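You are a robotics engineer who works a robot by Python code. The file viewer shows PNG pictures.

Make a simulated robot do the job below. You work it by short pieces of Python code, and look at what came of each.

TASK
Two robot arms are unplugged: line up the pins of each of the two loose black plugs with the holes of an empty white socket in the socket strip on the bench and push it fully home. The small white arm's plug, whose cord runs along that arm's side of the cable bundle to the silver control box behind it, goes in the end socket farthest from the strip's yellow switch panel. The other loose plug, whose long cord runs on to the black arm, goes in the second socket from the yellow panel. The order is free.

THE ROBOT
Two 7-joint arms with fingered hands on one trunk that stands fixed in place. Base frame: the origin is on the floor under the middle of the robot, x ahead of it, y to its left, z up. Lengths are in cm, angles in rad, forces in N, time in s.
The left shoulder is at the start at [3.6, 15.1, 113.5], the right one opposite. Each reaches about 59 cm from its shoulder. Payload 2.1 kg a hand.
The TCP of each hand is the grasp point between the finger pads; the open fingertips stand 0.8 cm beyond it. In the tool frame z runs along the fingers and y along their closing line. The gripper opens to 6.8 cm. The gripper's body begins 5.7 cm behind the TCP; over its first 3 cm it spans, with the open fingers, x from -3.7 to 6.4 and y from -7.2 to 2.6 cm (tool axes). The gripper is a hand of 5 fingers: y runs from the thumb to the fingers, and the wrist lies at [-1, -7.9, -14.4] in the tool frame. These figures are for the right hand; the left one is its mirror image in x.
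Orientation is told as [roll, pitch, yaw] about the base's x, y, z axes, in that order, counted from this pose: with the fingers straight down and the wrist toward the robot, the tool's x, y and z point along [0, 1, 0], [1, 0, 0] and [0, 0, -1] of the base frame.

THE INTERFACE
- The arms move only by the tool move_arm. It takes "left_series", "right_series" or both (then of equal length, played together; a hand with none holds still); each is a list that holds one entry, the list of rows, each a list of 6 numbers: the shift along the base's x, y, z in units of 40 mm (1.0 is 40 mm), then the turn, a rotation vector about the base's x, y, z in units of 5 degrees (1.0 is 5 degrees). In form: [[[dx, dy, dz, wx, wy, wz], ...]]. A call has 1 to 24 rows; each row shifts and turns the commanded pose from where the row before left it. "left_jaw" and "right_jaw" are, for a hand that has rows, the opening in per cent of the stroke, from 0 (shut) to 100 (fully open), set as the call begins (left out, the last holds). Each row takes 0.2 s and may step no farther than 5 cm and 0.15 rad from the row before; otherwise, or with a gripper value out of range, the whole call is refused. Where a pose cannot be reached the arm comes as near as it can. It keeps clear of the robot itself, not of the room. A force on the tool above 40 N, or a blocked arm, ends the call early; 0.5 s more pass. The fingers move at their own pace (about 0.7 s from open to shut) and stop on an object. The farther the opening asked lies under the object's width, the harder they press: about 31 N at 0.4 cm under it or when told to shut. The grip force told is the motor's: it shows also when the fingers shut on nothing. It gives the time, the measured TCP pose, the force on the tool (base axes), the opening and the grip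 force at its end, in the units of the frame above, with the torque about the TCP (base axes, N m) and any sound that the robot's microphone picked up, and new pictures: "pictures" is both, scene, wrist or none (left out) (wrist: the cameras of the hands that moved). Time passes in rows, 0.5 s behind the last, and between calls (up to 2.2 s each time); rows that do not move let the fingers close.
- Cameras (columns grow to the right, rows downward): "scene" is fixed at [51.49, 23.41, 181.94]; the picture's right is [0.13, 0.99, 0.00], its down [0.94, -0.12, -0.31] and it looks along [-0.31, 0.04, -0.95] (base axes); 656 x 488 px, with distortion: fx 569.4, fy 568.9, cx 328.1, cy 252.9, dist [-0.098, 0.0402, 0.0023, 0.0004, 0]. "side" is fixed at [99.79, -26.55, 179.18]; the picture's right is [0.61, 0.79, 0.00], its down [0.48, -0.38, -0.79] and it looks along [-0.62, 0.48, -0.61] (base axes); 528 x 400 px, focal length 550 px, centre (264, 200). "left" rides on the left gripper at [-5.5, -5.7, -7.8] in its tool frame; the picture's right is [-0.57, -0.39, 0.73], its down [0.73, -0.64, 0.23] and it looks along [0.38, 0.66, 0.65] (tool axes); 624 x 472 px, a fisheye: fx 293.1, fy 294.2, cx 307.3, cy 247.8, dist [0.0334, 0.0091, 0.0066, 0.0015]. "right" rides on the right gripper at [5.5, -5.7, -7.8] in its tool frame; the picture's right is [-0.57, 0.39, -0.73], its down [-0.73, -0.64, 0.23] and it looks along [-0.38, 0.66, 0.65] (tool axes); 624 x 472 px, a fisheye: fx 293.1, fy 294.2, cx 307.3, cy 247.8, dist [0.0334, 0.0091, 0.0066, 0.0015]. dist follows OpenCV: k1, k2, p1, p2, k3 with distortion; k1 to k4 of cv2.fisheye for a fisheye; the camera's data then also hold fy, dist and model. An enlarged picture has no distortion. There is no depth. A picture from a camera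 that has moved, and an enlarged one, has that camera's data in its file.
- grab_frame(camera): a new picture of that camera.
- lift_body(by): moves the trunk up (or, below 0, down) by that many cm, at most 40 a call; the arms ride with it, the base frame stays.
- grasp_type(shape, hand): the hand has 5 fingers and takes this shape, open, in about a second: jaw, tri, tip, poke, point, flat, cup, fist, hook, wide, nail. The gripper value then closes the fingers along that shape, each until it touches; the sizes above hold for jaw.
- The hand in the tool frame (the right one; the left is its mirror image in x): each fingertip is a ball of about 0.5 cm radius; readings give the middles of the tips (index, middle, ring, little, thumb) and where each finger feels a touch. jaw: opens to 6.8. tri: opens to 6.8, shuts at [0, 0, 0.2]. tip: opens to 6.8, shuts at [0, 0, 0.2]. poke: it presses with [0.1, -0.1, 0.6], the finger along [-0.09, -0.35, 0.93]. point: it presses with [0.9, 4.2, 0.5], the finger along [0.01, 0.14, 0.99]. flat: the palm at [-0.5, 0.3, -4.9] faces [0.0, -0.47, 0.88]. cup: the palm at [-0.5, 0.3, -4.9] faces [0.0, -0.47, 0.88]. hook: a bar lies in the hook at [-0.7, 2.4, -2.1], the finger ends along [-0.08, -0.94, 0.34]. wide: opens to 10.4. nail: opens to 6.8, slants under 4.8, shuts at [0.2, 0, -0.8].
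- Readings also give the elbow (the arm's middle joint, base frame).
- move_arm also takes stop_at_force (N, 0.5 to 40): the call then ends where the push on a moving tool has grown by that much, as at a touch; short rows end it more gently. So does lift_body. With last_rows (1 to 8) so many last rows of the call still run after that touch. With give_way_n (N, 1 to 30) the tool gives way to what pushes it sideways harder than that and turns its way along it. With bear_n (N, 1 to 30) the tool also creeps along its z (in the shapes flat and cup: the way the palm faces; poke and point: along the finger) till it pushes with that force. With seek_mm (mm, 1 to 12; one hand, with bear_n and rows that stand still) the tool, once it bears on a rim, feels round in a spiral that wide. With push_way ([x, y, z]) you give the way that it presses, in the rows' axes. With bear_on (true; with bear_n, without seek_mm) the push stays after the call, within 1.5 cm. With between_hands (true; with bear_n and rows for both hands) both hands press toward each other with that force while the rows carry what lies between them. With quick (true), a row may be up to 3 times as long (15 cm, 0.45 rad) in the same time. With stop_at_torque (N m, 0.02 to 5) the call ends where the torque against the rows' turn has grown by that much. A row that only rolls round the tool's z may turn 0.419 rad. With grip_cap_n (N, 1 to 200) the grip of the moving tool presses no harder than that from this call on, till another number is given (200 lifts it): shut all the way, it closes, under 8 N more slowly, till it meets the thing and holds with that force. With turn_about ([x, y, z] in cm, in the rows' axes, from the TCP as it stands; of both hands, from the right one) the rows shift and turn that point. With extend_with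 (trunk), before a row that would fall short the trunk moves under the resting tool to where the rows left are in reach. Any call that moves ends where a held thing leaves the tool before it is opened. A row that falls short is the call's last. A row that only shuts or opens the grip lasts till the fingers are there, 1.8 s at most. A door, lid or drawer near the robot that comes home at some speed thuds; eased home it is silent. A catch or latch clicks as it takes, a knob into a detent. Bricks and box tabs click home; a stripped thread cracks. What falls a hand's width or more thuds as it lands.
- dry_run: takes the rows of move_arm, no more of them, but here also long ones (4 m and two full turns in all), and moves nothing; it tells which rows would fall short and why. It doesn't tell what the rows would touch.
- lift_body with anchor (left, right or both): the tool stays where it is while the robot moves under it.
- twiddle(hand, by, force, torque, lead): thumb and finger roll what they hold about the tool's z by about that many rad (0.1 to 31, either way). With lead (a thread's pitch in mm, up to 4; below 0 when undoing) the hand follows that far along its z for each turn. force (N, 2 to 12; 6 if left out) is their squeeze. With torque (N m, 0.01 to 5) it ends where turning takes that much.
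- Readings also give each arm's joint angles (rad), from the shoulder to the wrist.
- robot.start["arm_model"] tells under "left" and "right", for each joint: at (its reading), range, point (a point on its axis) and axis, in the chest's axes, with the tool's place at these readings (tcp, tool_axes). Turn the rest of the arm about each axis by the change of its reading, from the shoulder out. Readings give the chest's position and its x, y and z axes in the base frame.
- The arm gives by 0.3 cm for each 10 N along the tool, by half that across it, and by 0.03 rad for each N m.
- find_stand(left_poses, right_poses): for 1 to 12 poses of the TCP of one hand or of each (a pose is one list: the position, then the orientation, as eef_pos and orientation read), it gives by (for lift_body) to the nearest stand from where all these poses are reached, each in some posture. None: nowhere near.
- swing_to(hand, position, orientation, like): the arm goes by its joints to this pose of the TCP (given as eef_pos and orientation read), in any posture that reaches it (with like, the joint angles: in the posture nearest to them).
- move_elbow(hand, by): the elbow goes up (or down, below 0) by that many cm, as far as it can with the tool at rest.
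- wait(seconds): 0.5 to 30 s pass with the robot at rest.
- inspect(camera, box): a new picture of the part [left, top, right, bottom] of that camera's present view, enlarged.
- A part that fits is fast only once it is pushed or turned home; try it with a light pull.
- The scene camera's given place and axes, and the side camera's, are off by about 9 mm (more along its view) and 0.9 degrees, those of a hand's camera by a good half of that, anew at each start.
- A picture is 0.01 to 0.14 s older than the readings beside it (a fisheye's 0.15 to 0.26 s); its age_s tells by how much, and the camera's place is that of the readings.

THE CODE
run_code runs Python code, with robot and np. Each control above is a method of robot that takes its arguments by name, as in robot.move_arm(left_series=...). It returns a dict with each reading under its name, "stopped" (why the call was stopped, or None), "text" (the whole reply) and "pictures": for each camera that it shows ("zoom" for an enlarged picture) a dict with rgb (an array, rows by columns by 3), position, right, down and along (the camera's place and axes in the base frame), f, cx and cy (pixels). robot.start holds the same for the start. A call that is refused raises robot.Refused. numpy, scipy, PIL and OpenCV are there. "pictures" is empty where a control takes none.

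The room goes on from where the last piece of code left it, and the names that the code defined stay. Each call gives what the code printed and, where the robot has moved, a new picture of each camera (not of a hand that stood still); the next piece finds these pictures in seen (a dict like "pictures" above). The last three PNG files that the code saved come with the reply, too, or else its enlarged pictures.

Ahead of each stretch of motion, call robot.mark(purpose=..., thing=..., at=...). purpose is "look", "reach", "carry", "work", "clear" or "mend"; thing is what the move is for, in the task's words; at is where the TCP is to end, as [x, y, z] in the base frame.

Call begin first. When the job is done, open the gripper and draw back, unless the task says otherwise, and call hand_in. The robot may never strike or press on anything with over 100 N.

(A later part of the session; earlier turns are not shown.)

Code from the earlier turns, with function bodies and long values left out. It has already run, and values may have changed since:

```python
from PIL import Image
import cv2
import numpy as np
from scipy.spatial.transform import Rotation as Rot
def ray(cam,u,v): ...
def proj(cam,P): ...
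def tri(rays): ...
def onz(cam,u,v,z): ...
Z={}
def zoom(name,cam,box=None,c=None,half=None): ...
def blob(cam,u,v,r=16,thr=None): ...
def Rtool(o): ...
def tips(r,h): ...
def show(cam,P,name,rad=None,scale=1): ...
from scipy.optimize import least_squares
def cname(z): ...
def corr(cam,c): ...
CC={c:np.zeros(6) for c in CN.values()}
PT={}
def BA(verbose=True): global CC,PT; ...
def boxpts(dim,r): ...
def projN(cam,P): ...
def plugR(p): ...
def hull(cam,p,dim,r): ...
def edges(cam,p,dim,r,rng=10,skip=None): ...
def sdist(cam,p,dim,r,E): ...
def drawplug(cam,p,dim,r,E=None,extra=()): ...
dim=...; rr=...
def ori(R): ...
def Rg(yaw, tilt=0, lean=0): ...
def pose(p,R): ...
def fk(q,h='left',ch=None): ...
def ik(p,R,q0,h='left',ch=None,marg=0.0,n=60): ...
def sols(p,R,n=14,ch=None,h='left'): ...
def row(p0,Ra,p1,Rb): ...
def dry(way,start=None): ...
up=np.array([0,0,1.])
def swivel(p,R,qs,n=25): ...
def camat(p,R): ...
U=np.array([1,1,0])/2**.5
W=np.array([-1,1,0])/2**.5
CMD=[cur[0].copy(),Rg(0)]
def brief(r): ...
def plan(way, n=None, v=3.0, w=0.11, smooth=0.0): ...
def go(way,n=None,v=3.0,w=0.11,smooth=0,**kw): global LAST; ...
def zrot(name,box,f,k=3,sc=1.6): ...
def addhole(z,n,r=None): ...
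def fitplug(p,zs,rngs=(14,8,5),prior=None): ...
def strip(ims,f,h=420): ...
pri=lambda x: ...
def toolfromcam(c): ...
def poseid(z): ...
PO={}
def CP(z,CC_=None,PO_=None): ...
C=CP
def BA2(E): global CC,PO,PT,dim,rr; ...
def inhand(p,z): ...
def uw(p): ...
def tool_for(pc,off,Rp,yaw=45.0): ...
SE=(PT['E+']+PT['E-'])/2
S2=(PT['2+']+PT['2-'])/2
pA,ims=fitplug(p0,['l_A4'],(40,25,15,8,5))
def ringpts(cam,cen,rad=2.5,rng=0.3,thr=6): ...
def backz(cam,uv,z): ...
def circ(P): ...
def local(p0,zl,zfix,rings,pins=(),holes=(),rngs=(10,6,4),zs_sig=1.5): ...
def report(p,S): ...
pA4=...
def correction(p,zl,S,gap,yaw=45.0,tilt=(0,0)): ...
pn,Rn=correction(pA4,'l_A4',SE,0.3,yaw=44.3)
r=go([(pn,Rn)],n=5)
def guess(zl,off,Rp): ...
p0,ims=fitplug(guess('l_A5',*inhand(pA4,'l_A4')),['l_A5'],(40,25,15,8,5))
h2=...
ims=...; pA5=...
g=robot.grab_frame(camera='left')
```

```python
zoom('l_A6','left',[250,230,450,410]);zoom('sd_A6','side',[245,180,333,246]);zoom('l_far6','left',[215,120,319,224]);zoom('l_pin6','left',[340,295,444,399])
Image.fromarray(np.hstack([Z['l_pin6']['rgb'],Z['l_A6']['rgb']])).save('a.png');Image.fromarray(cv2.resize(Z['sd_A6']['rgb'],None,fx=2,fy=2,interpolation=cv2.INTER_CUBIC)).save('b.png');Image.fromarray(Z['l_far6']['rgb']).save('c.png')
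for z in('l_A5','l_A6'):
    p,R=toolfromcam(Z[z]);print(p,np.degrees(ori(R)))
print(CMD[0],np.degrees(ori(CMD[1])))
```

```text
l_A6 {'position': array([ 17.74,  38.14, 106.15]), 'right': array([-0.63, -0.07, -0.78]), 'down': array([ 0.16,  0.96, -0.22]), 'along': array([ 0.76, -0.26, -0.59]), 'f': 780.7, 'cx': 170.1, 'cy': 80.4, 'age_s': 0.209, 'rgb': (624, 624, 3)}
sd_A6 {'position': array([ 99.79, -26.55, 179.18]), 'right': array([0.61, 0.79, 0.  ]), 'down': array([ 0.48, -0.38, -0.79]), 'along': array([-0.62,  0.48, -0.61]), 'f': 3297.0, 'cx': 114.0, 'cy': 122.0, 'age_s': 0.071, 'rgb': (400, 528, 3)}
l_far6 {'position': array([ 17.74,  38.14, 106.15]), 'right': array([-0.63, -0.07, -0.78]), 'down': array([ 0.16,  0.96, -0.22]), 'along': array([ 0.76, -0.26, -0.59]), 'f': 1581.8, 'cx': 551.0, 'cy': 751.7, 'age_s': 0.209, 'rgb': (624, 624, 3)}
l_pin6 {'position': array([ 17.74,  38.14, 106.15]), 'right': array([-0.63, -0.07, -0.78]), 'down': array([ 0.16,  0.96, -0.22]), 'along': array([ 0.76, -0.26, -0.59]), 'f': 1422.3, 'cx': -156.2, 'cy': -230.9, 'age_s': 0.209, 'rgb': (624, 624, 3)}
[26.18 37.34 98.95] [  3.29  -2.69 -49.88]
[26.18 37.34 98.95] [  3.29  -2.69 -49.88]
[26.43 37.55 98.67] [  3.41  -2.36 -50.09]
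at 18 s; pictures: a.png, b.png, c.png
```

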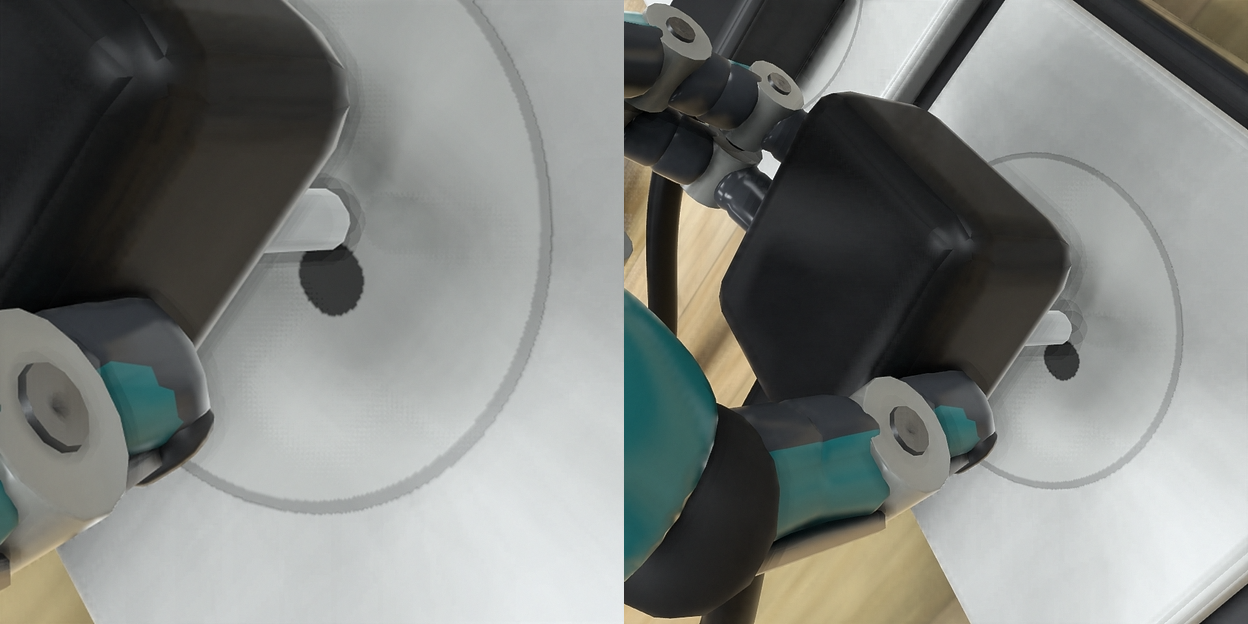

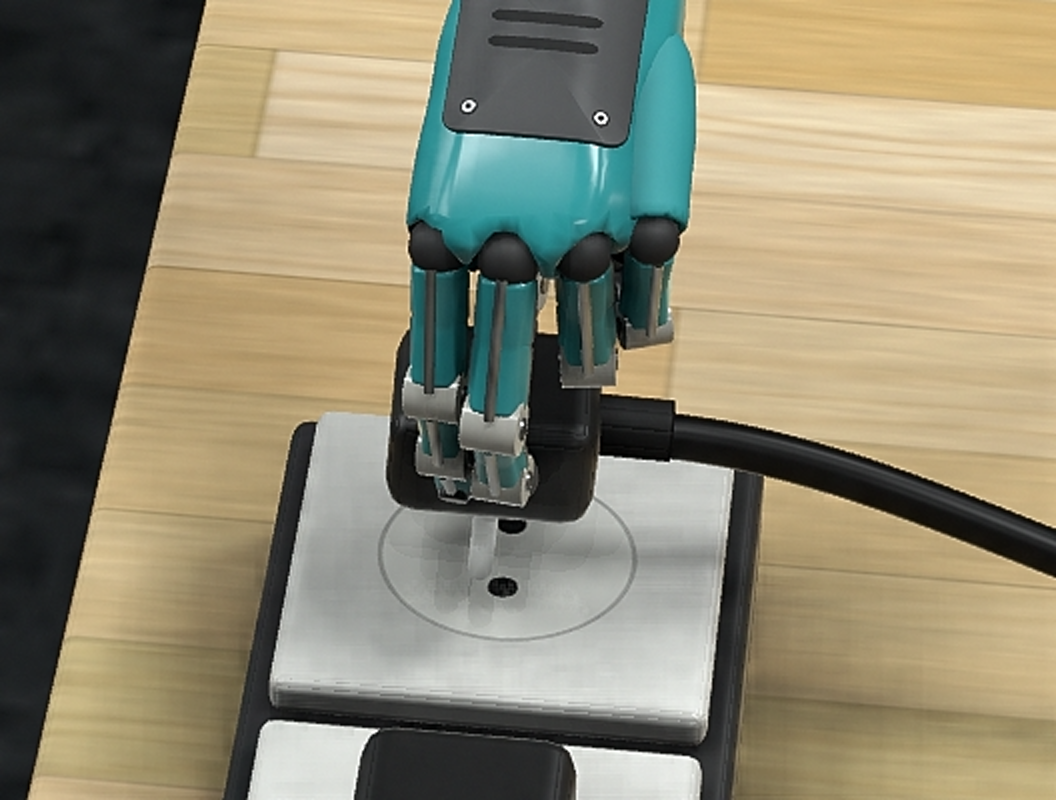

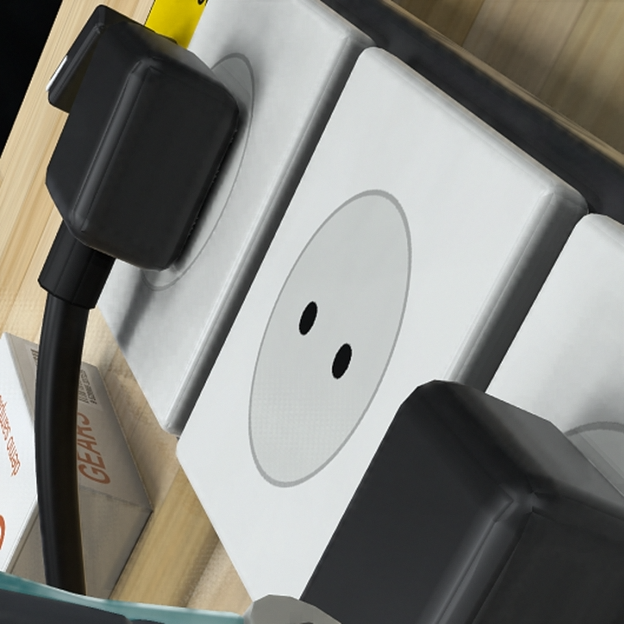

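```python
pn,Rn=correction(pA5,'l_A5',SE,0.15,yaw=44.0,tilt=(0,-0.5));print(pn-CMD[0],np.degrees(ori(Rn)))
robot.mark(purpose='carry',thing="small white arm's plug",at=[float(v) for v in pn])
r=go([(pn,Rn)],n=4);r7=r
def shots(k,S,So,sdbox):
    c=corr(robot.grab_frame(camera='left')['pictures']['left'],CC['left'])
    zoom('l_P%d'%k,'left',[250,220,460,410]);zoom('sd_P%d'%k,'side',sdbox)
    if So is not None: zoom('l_far%d'%k,'left',c=proj(c,So),half=52)
    zoom('l_pin%d'%k,'left',c=proj(c,S+0.95*W),half=52)
    Image.fromarray(np.hstack([Z['l_pin%d'%k]['rgb'],Z['l_P%d'%k]['rgb']])).save('a.png');Image.fromarray(cv2.resize(Z['sd_P%d'%k]['rgb'],None,fx=2,fy=2,interpolation=cv2.INTER_CUBIC)).save('b.png')
def zoom(name,cam,box=None,c=None,half=None):
    if box is None: box=[int(c[0]-half),int(c[1]-half),int(c[0]+half),int(c[1]+half)]
    Z[name]=robot.inspect(camera=cam,box=box)['pictures']['zoom'];return Z[name]
def autofit(k,S,So,prev,pins=(),fix=True):
    zl='l_P%d'%k;PO[poseid(zl)]=np.zeros(6)
    p0,_=fitplug(guess(zl,*prev),[zl],(40,25,15,8,5))
    rings=[(zl,S)]+([('l_far%d'%k,So)] if So is not None else [])
    p,ims=local(p0,zl,['sd_P%d'%k] if fix else [],rings,pins=pins);report(p,S);print(inhand(p,zl));strip(ims,'c.png',624);return p
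shots(7,SE,S2,[245,180,333,246])
pA7=autofit(7,SE,S2,inhand(pA5,'l_A5'))
```

```text
[ 0.12  0.2  -0.16] [  6.37  -1.09 -55.17]
t 19.6 stopped: None
  left_eef_pos [26.39, 37.56, 98.58]
  left_orientation [0.112, -0.021, -0.958]
  left_wrist_force [0.2, 1.0, -1.0]
  left_ft_torque [0.04, 0.07, 0.13]
  left_gripper_width 2.4
  left_grip_force 31.0
  left_fingertips [[-0.57, 1.61, 0.35], [0.64, 1.38, 0.13], [1.67, -0.27, -4.33], [2.44, -0.39, -4.6], [-0.09, -2.53, 0.15]]
  left_joint angles [-0.305, 1.196, 0.792, 1.571, 1.785, -1.581, -1.166]
  left_elbow [2.96, 36.08, 106.65]
  chest position [2.06, 0.24, 113.45]
  * left_touch [[-0.61, 1.41, 0.31], [0.58, 1.28, 0.18], None, None, [-0.12, -2.3, 0.21]]
  * left joints allow a turn about the tool's z of [2.094, -2.618]
[26.15 38.01 98.1 ] [ 2.81  1.16 39.54] med 0.27098121657076035
plug [26.03 37.99 98.1 ] [ 2.31  1.88 39.19] sd [0.01 0.01 0.01] [0.64 0.45 0.29] pose off [ 0.12  0.01 -0.07] [ 0.29 -0.21  0.03]
tips-holes (u,w,z): [0.32 0.09 0.1 ] [0.13 0.1  0.03] body bottom gap 1.961394651757459
(array([-0.06, -0.49,  0.46]), array([[ 0.99, -0.07,  0.15],
       [-0.08, -1.  ,  0.06],
       [ 0.14, -0.07, -0.99]]))
at 20 s; pictures: scene, left, side, a.png, b.png, c.png
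```

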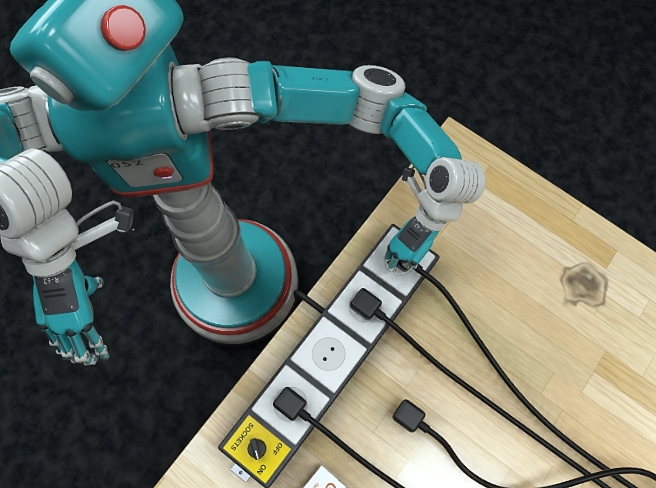

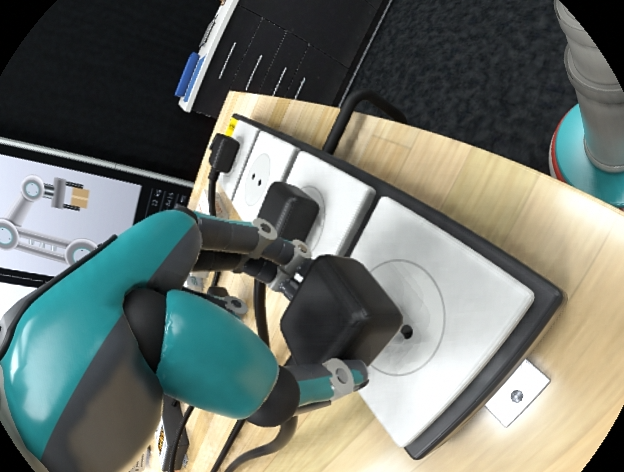

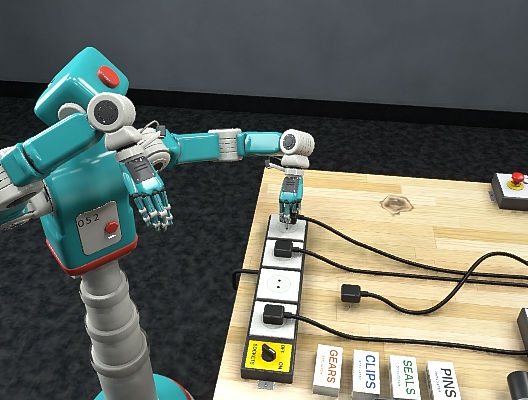

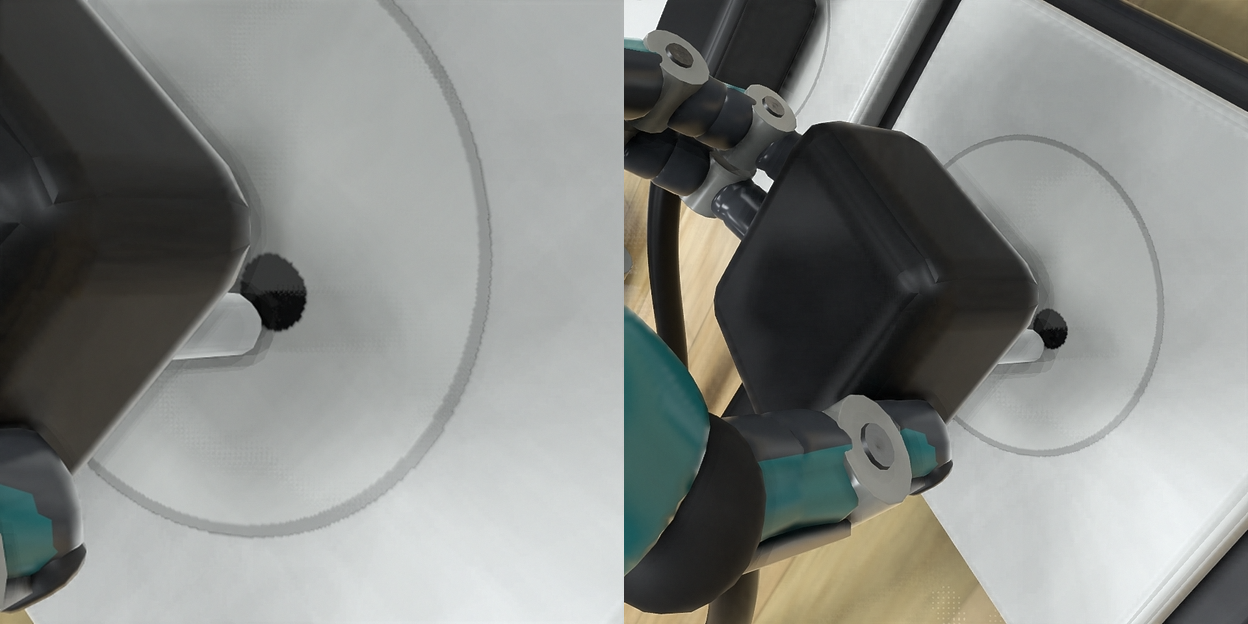

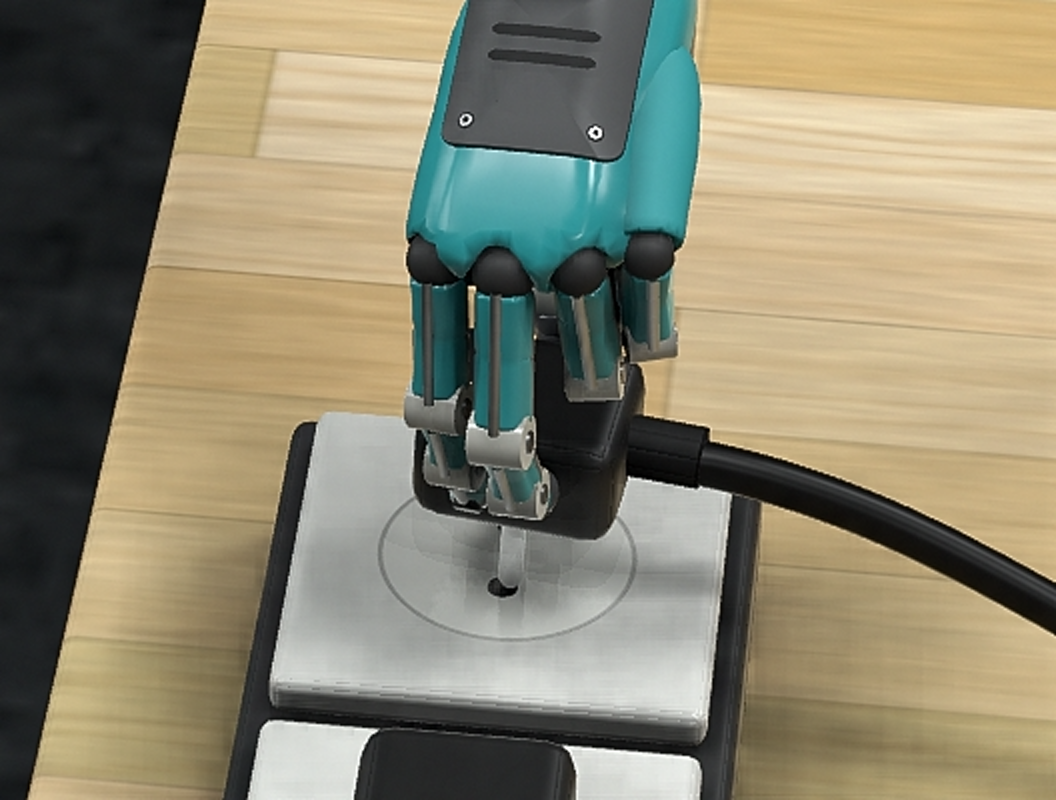

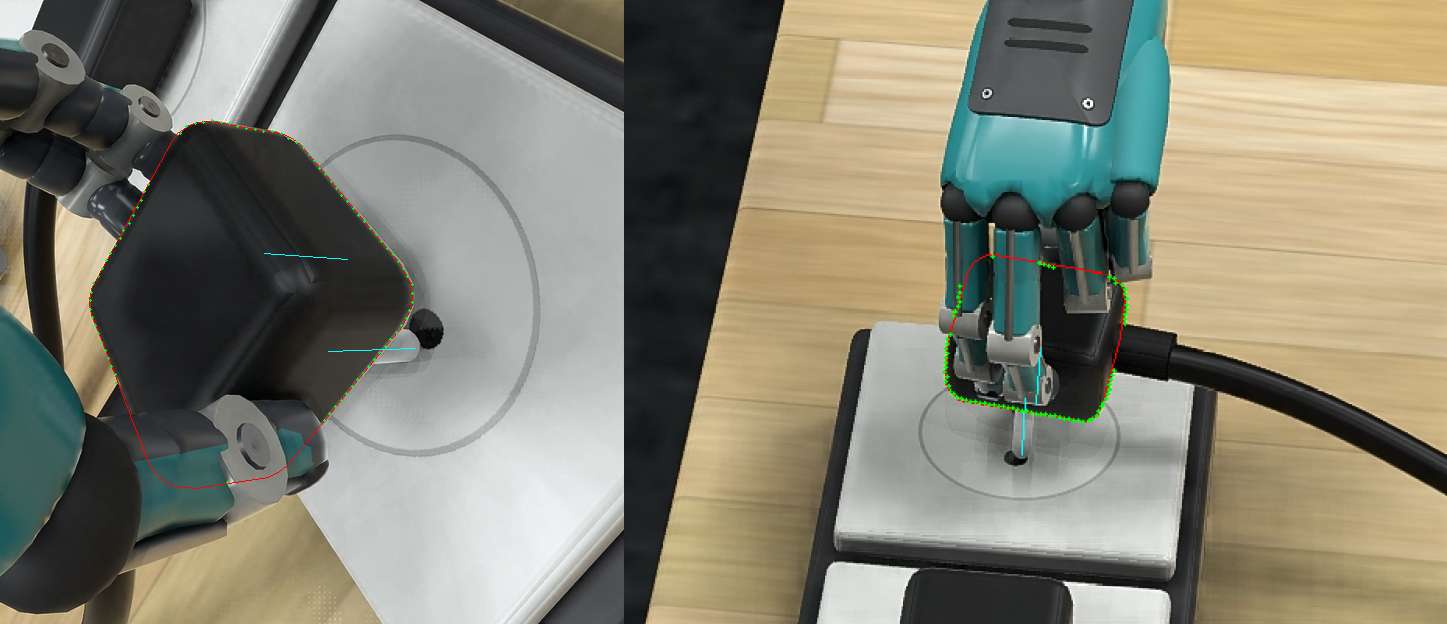

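```python
pn,Rn=correction(pA7,'l_P7',SE,0.08,yaw=44.0,tilt=(0,-0.5));print(pn-CMD[0],np.degrees(ori(Rn)))
robot.mark(purpose='work',thing="small white arm's plug",at=[float(v) for v in pn-2.0*up])
rows=plan([(pn,Rn)],n=3)+[[0]*6]+[[0,0,-0.12/4,0,0,0]]*6
r=robot.move_arm(left_series=[rows],stop_at_force=5);LAST=r;brief(r)
CMD[0]=pn-0.72*up;CMD[1]=Rn
shots(8,SE,S2,[245,180,333,246])
pA8=autofit(8,SE,S2,inhand(pA7,'l_P7'))
```

```text
[-0.27 -0.19  0.04] [  8.92  -3.22 -50.42]
t 22.5 stopped: None
  left_eef_pos [25.86, 37.3, 98.03]
  left_orientation [0.155, -0.059, -0.885]
  left_wrist_force [0.2, 0.9, 0.7]
  left_ft_torque [0.03, 0.03, 0.02]
  left_gripper_width 2.45
  left_grip_force 30.8
  left_fingertips [[-0.46, 1.45, 0.28], [0.76, 1.43, 0.2], [1.67, -0.27, -4.33], [2.44, -0.39, -4.6], [0.0, -2.65, 0.02]]
  left_joint angles [-0.335, 1.082, 0.876, 1.667, 1.714, -1.55, -1.117]
  left_elbow [1.71, 35.33, 104.89]
  chest position [2.05, 0.24, 113.45]
  * left_touch [[-0.47, 1.41, 0.23], [0.7, 1.25, 0.1], None, None, [0.09, -2.33, 0.27]]
  * left joints allow a turn about the tool's z of [2.269, -2.269]
[25.69 37.78 97.34] [-0.95 -3.08 45.2 ] med 0.28149527606865377
plug [25.63 37.77 97.51] [-0.48 -2.96 45.12] sd [0.01 0.01 0.01] [0.76 0.39 0.29] pose off [-0.04  0.03 -0.11] [ 0.36 -0.26  0.05]
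tips-holes (u,w,z): [ 0.03  0.05 -0.54] [ 0.03  0.05 -0.53] body bottom gap 1.3626800053964843
(array([-0.17, -0.49,  0.42]), array([[ 0.99, -0.09,  0.1 ],
       [-0.1 , -0.99,  0.06],
       [ 0.1 , -0.07, -0.99]]))
at 23 s; pictures: scene, left, side, a.png, b.png, c.png
```

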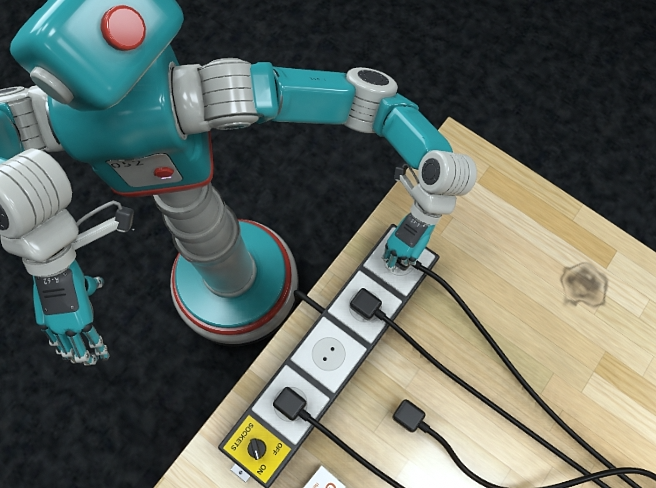

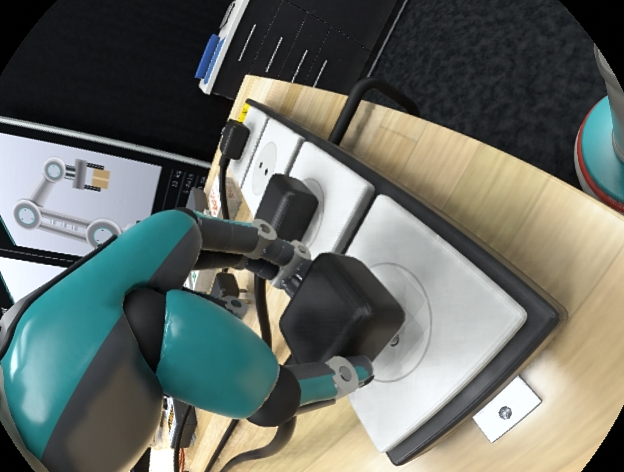

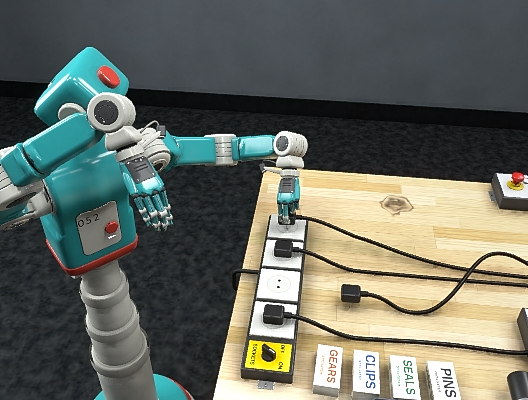

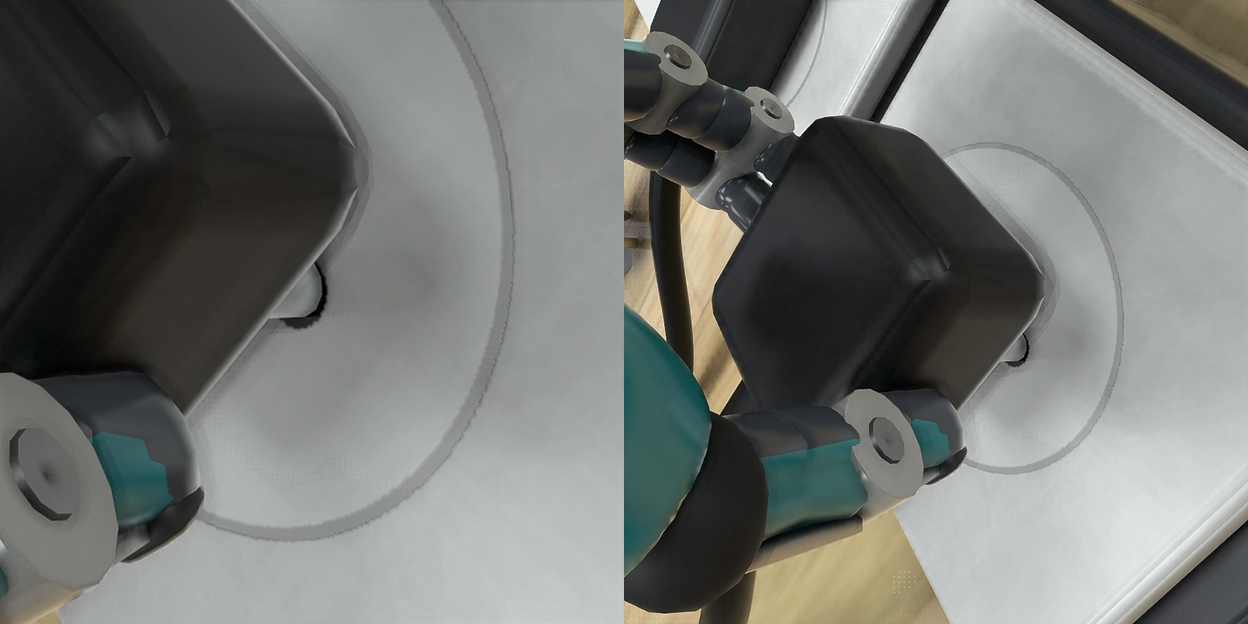

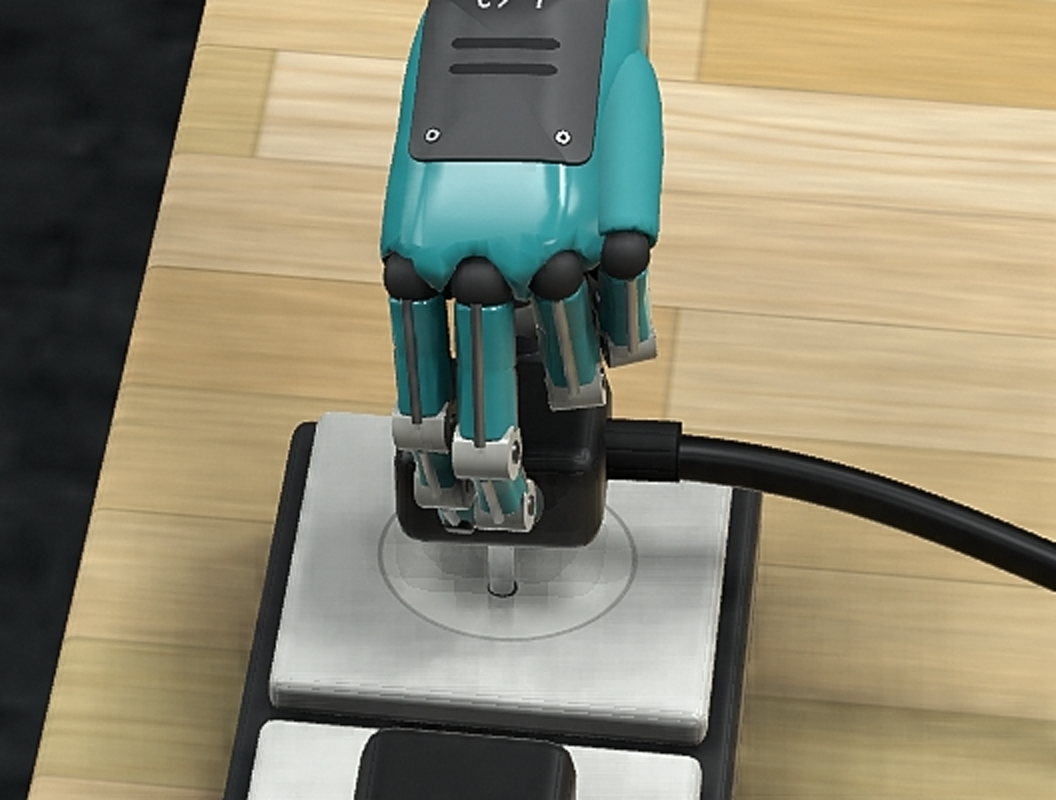

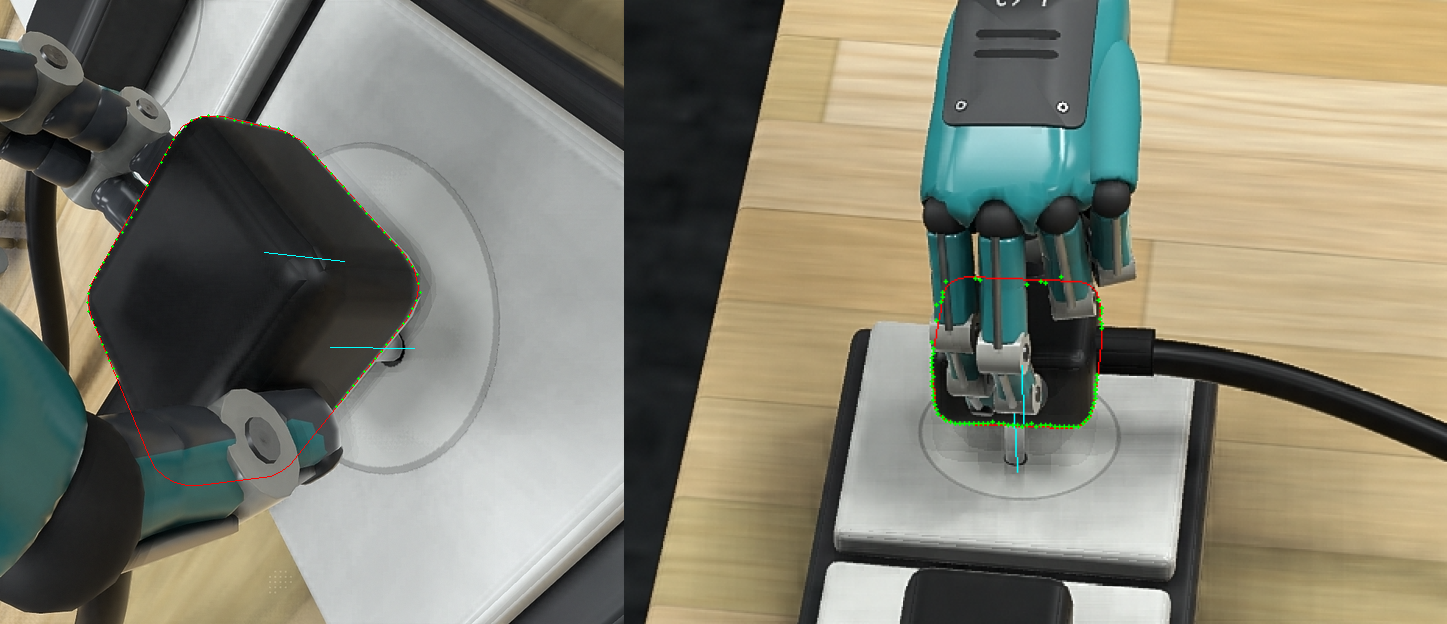

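```python
Rn=Rot.from_rotvec(np.radians(2.0)*W).as_matrix()@CMD[1]
p1=CMD[0]+0.13*U-0.5*up
rows=plan([(p1,Rn)],n=3)+[[0,0,-0.17/4,0,0,0]]*10
r=robot.move_arm(left_series=[rows],stop_at_force=27);LAST=r;brief(r)
CMD[0]=p1-1.7*up;CMD[1]=Rn
shots(9,SE,S2,[245,180,333,246])
pA9=autofit(9,SE,S2,inhand(pA8,'l_P8'))
```

```text
t 25.5 stopped: None
  left_eef_pos [26.03, 37.44, 96.59]
  left_orientation [0.126, -0.059, -0.877]
  left_wrist_force [2.2, 1.1, 18.4]
  left_ft_torque [0.13, 0.12, 0.13]
  left_gripper_width 1.87
  left_grip_force 31.1
  left_fingertips [[-0.54, 1.44, 0.16], [0.68, 1.3, 0.22], [1.67, -0.27, -4.33], [2.44, -0.39, -4.6], [0.03, -2.61, 0.23]]
  left_joint angles [-0.333, 1.091, 0.792, 1.604, 1.724, -1.497, -1.157]
  left_elbow [1.85, 35.23, 105.01]
  chest position [1.83, 0.03, 113.7]
  * left_touch [[-0.59, 1.35, 0.22], [0.73, 1.12, 0.16], None, None, [0.01, -2.4, 0.2]]
  * left joints allow a turn about the tool's z of [0.524, -2.793]
  * heard snap
[25.7  37.98 96.22] [-0.49 -0.5  45.25] med 0.47204837505783814
plug [25.77 37.83 96.3 ] [-0.74 -0.53 44.64] sd [0.01 0.01 0.01] [0.72 0.41 0.31] pose off [-0.01 -0.08  0.04] [ 0.36 -0.39  0.28]
tips-holes (u,w,z): [ 0.05 -0.02 -1.75] [ 0.04 -0.02 -1.73] body bottom gap 0.15764205761675498
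(array([-0.07, -0.6 ,  0.23]), array([[ 0.99, -0.08,  0.12],
       [-0.09, -0.99,  0.05],
       [ 0.11, -0.06, -0.99]]))
at 26 s; pictures: scene, left, side, a.png, b.png, c.png
```

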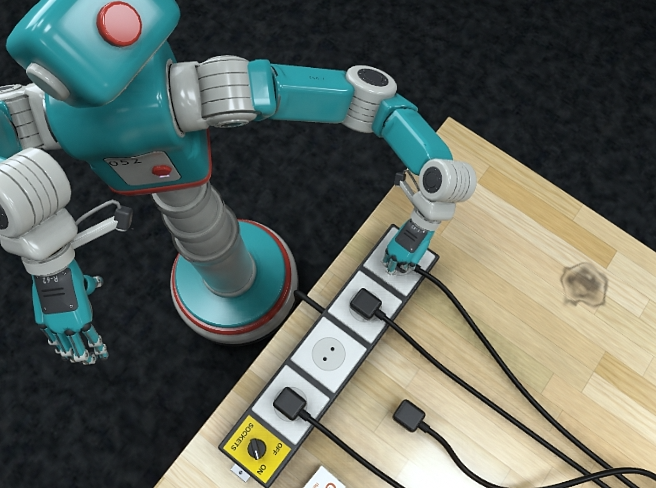

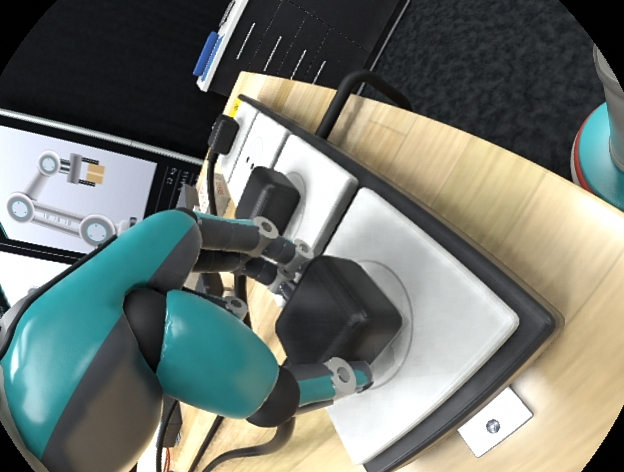

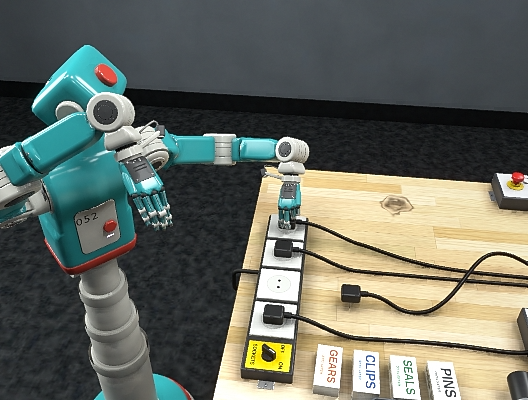

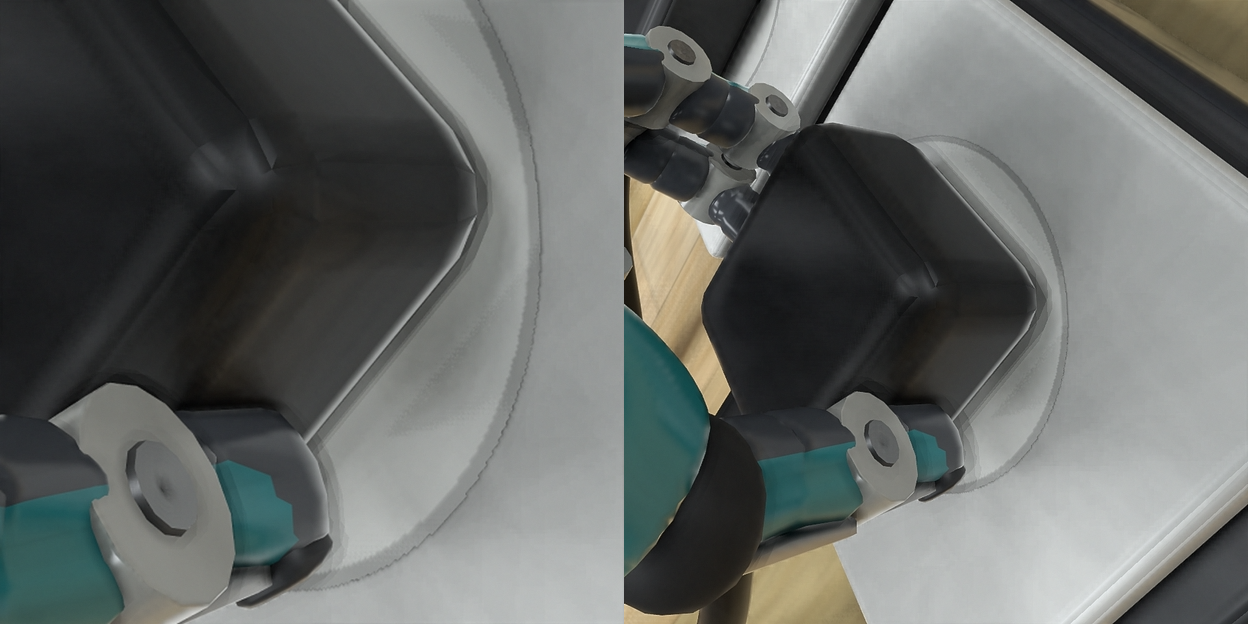

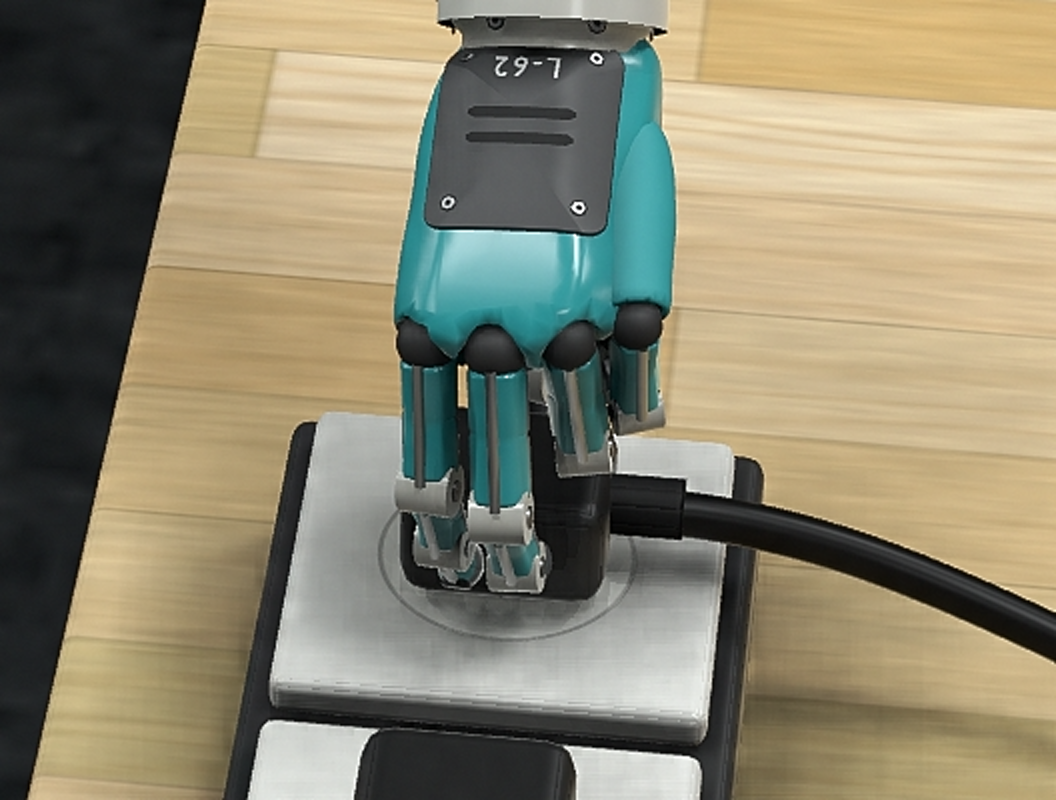

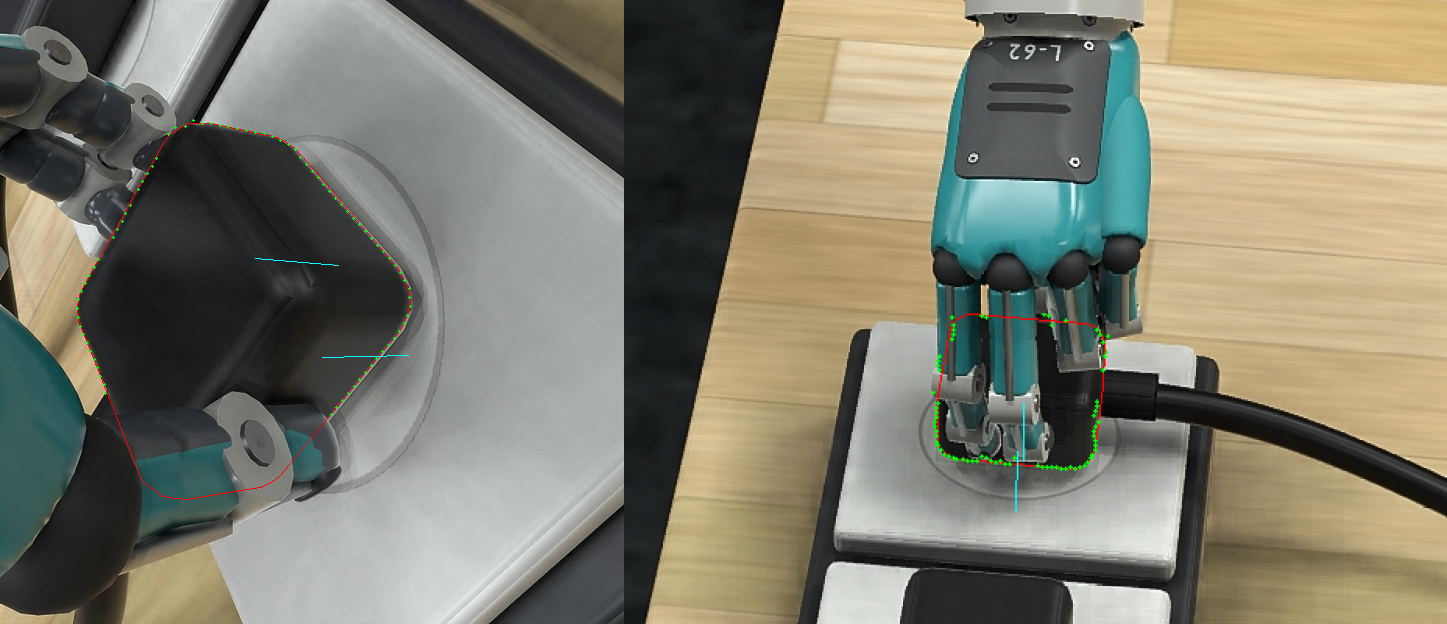

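```python
S3=(SE+S2)/2;S1=S2-(SE-S2)/2
def seat(S,zs,z0=96.2):
    x=np.array([z0])
    for rg_ in(8,5,3):
        p=np.r_[S[:2],x[0],0,0,np.radians(45)];E={z:edges(C(z),p,dim,rr,rg_) for z in zs}
        f=lambda x:np.concatenate([sdist(C(z),np.r_[S[:2],x[0],0,0,np.radians(45)],dim,rr,E[z]) for z in zs])
        x=least_squares(f,x,loss='cauchy',f_scale=0.7).x
    p=np.r_[S[:2],x[0],0,0,np.radians(45)]
    print(zs,'gap',round(x[0]-dim[2]/2-S[2],3));return [drawplug(C(z),p,dim,rr,E[z]) for z in zs]
zoom('sd_3b','side',[240,215,328,281]);zoom('sd_1b','side',[230,280,318,346])
ims=seat(S3,['sd_3b'])+seat(S1,['sd_1b'])+seat(SE,['sd_P9']);strip(ims,'a.png',500)
```

```text
['sd_3b'] gap 0.041
['sd_1b'] gap 0.011
['sd_P9'] gap 0.169
at 26 s; pictures: a.png
```

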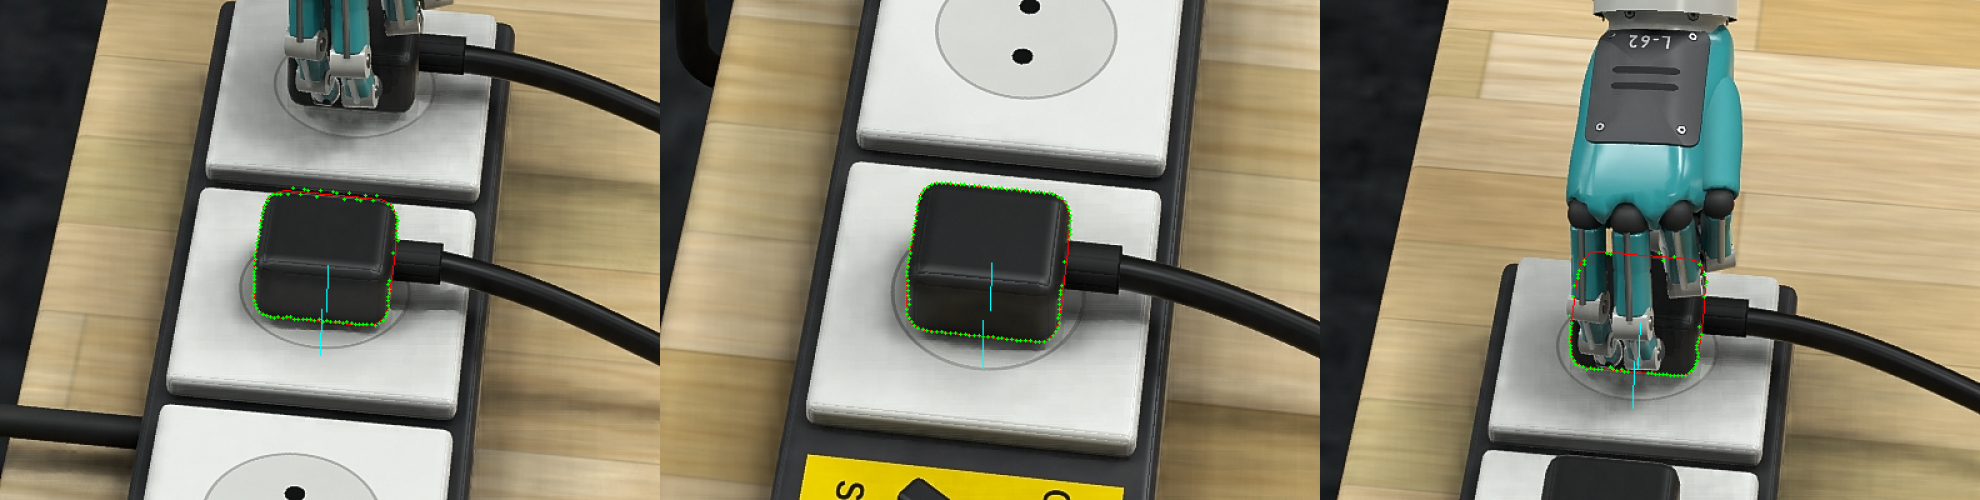

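```python
rows=[[0,0,-0.12/4,0,0,0]]*5+[[0]*6]*2
r=robot.move_arm(left_series=[rows],stop_at_force=14);LAST=r;brief(r)
CMD[0]=CMD[0]-0.6*up
shots(10,SE,S2,[245,180,333,246])
pA10=autofit(10,SE,S2,inhand(pA9,'l_P9'));_=seat(SE,['sd_P10'])
```

```text
t 27.1 stopped: None
  left_eef_pos [26.22, 37.37, 96.24]
  left_orientation [0.13, -0.058, -0.873]
  left_wrist_force [2.7, 2.8, 26.7]
  left_ft_torque [0.2, 0.17, 0.2]
  left_gripper_width 1.88
  left_grip_force 31.2
  left_fingertips [[-0.54, 1.44, 0.16], [0.68, 1.3, 0.22], [1.67, -0.27, -4.33], [2.44, -0.39, -4.6], [0.21, -2.6, 0.28]]
  left_joint angles [-0.335, 1.082, 0.789, 1.607, 1.717, -1.489, -1.164]
  left_elbow [1.83, 35.33, 105.09]
  chest position [1.87, -0.04, 113.75]
  * left_mean force [3.53, 2.12, 27.14]
  * left_touch [[-0.59, 1.32, 0.21], [0.77, 1.2, 0.08], None, None, [0.18, -2.38, 0.21]]
  * left joints allow a turn about the tool's z of [2.269, -3.491]
[25.88 37.91 96.12] [ 0.89  0.12 44.94] med 0.3943111295339463
plug [25.78 37.79 96.15] [ 1.31  0.01 44.86] sd [0.01 0.01 0.01] [0.67 0.44 0.31] pose off [ 0.1  -0.09 -0.04] [ 0.19 -0.32  0.24]
tips-holes (u,w,z): [ 0.    0.06 -1.87] [-0.    0.06 -1.92] body bottom gap 0.005909535616424932
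(array([ 0.01, -0.6 ,  0.07]), array([[ 0.99, -0.08,  0.14],
       [-0.09, -0.99,  0.08],
       [ 0.13, -0.1 , -0.99]]))
['sd_P10'] gap -0.015
at 27 s; pictures: scene, side, a.png, b.png, c.png
```

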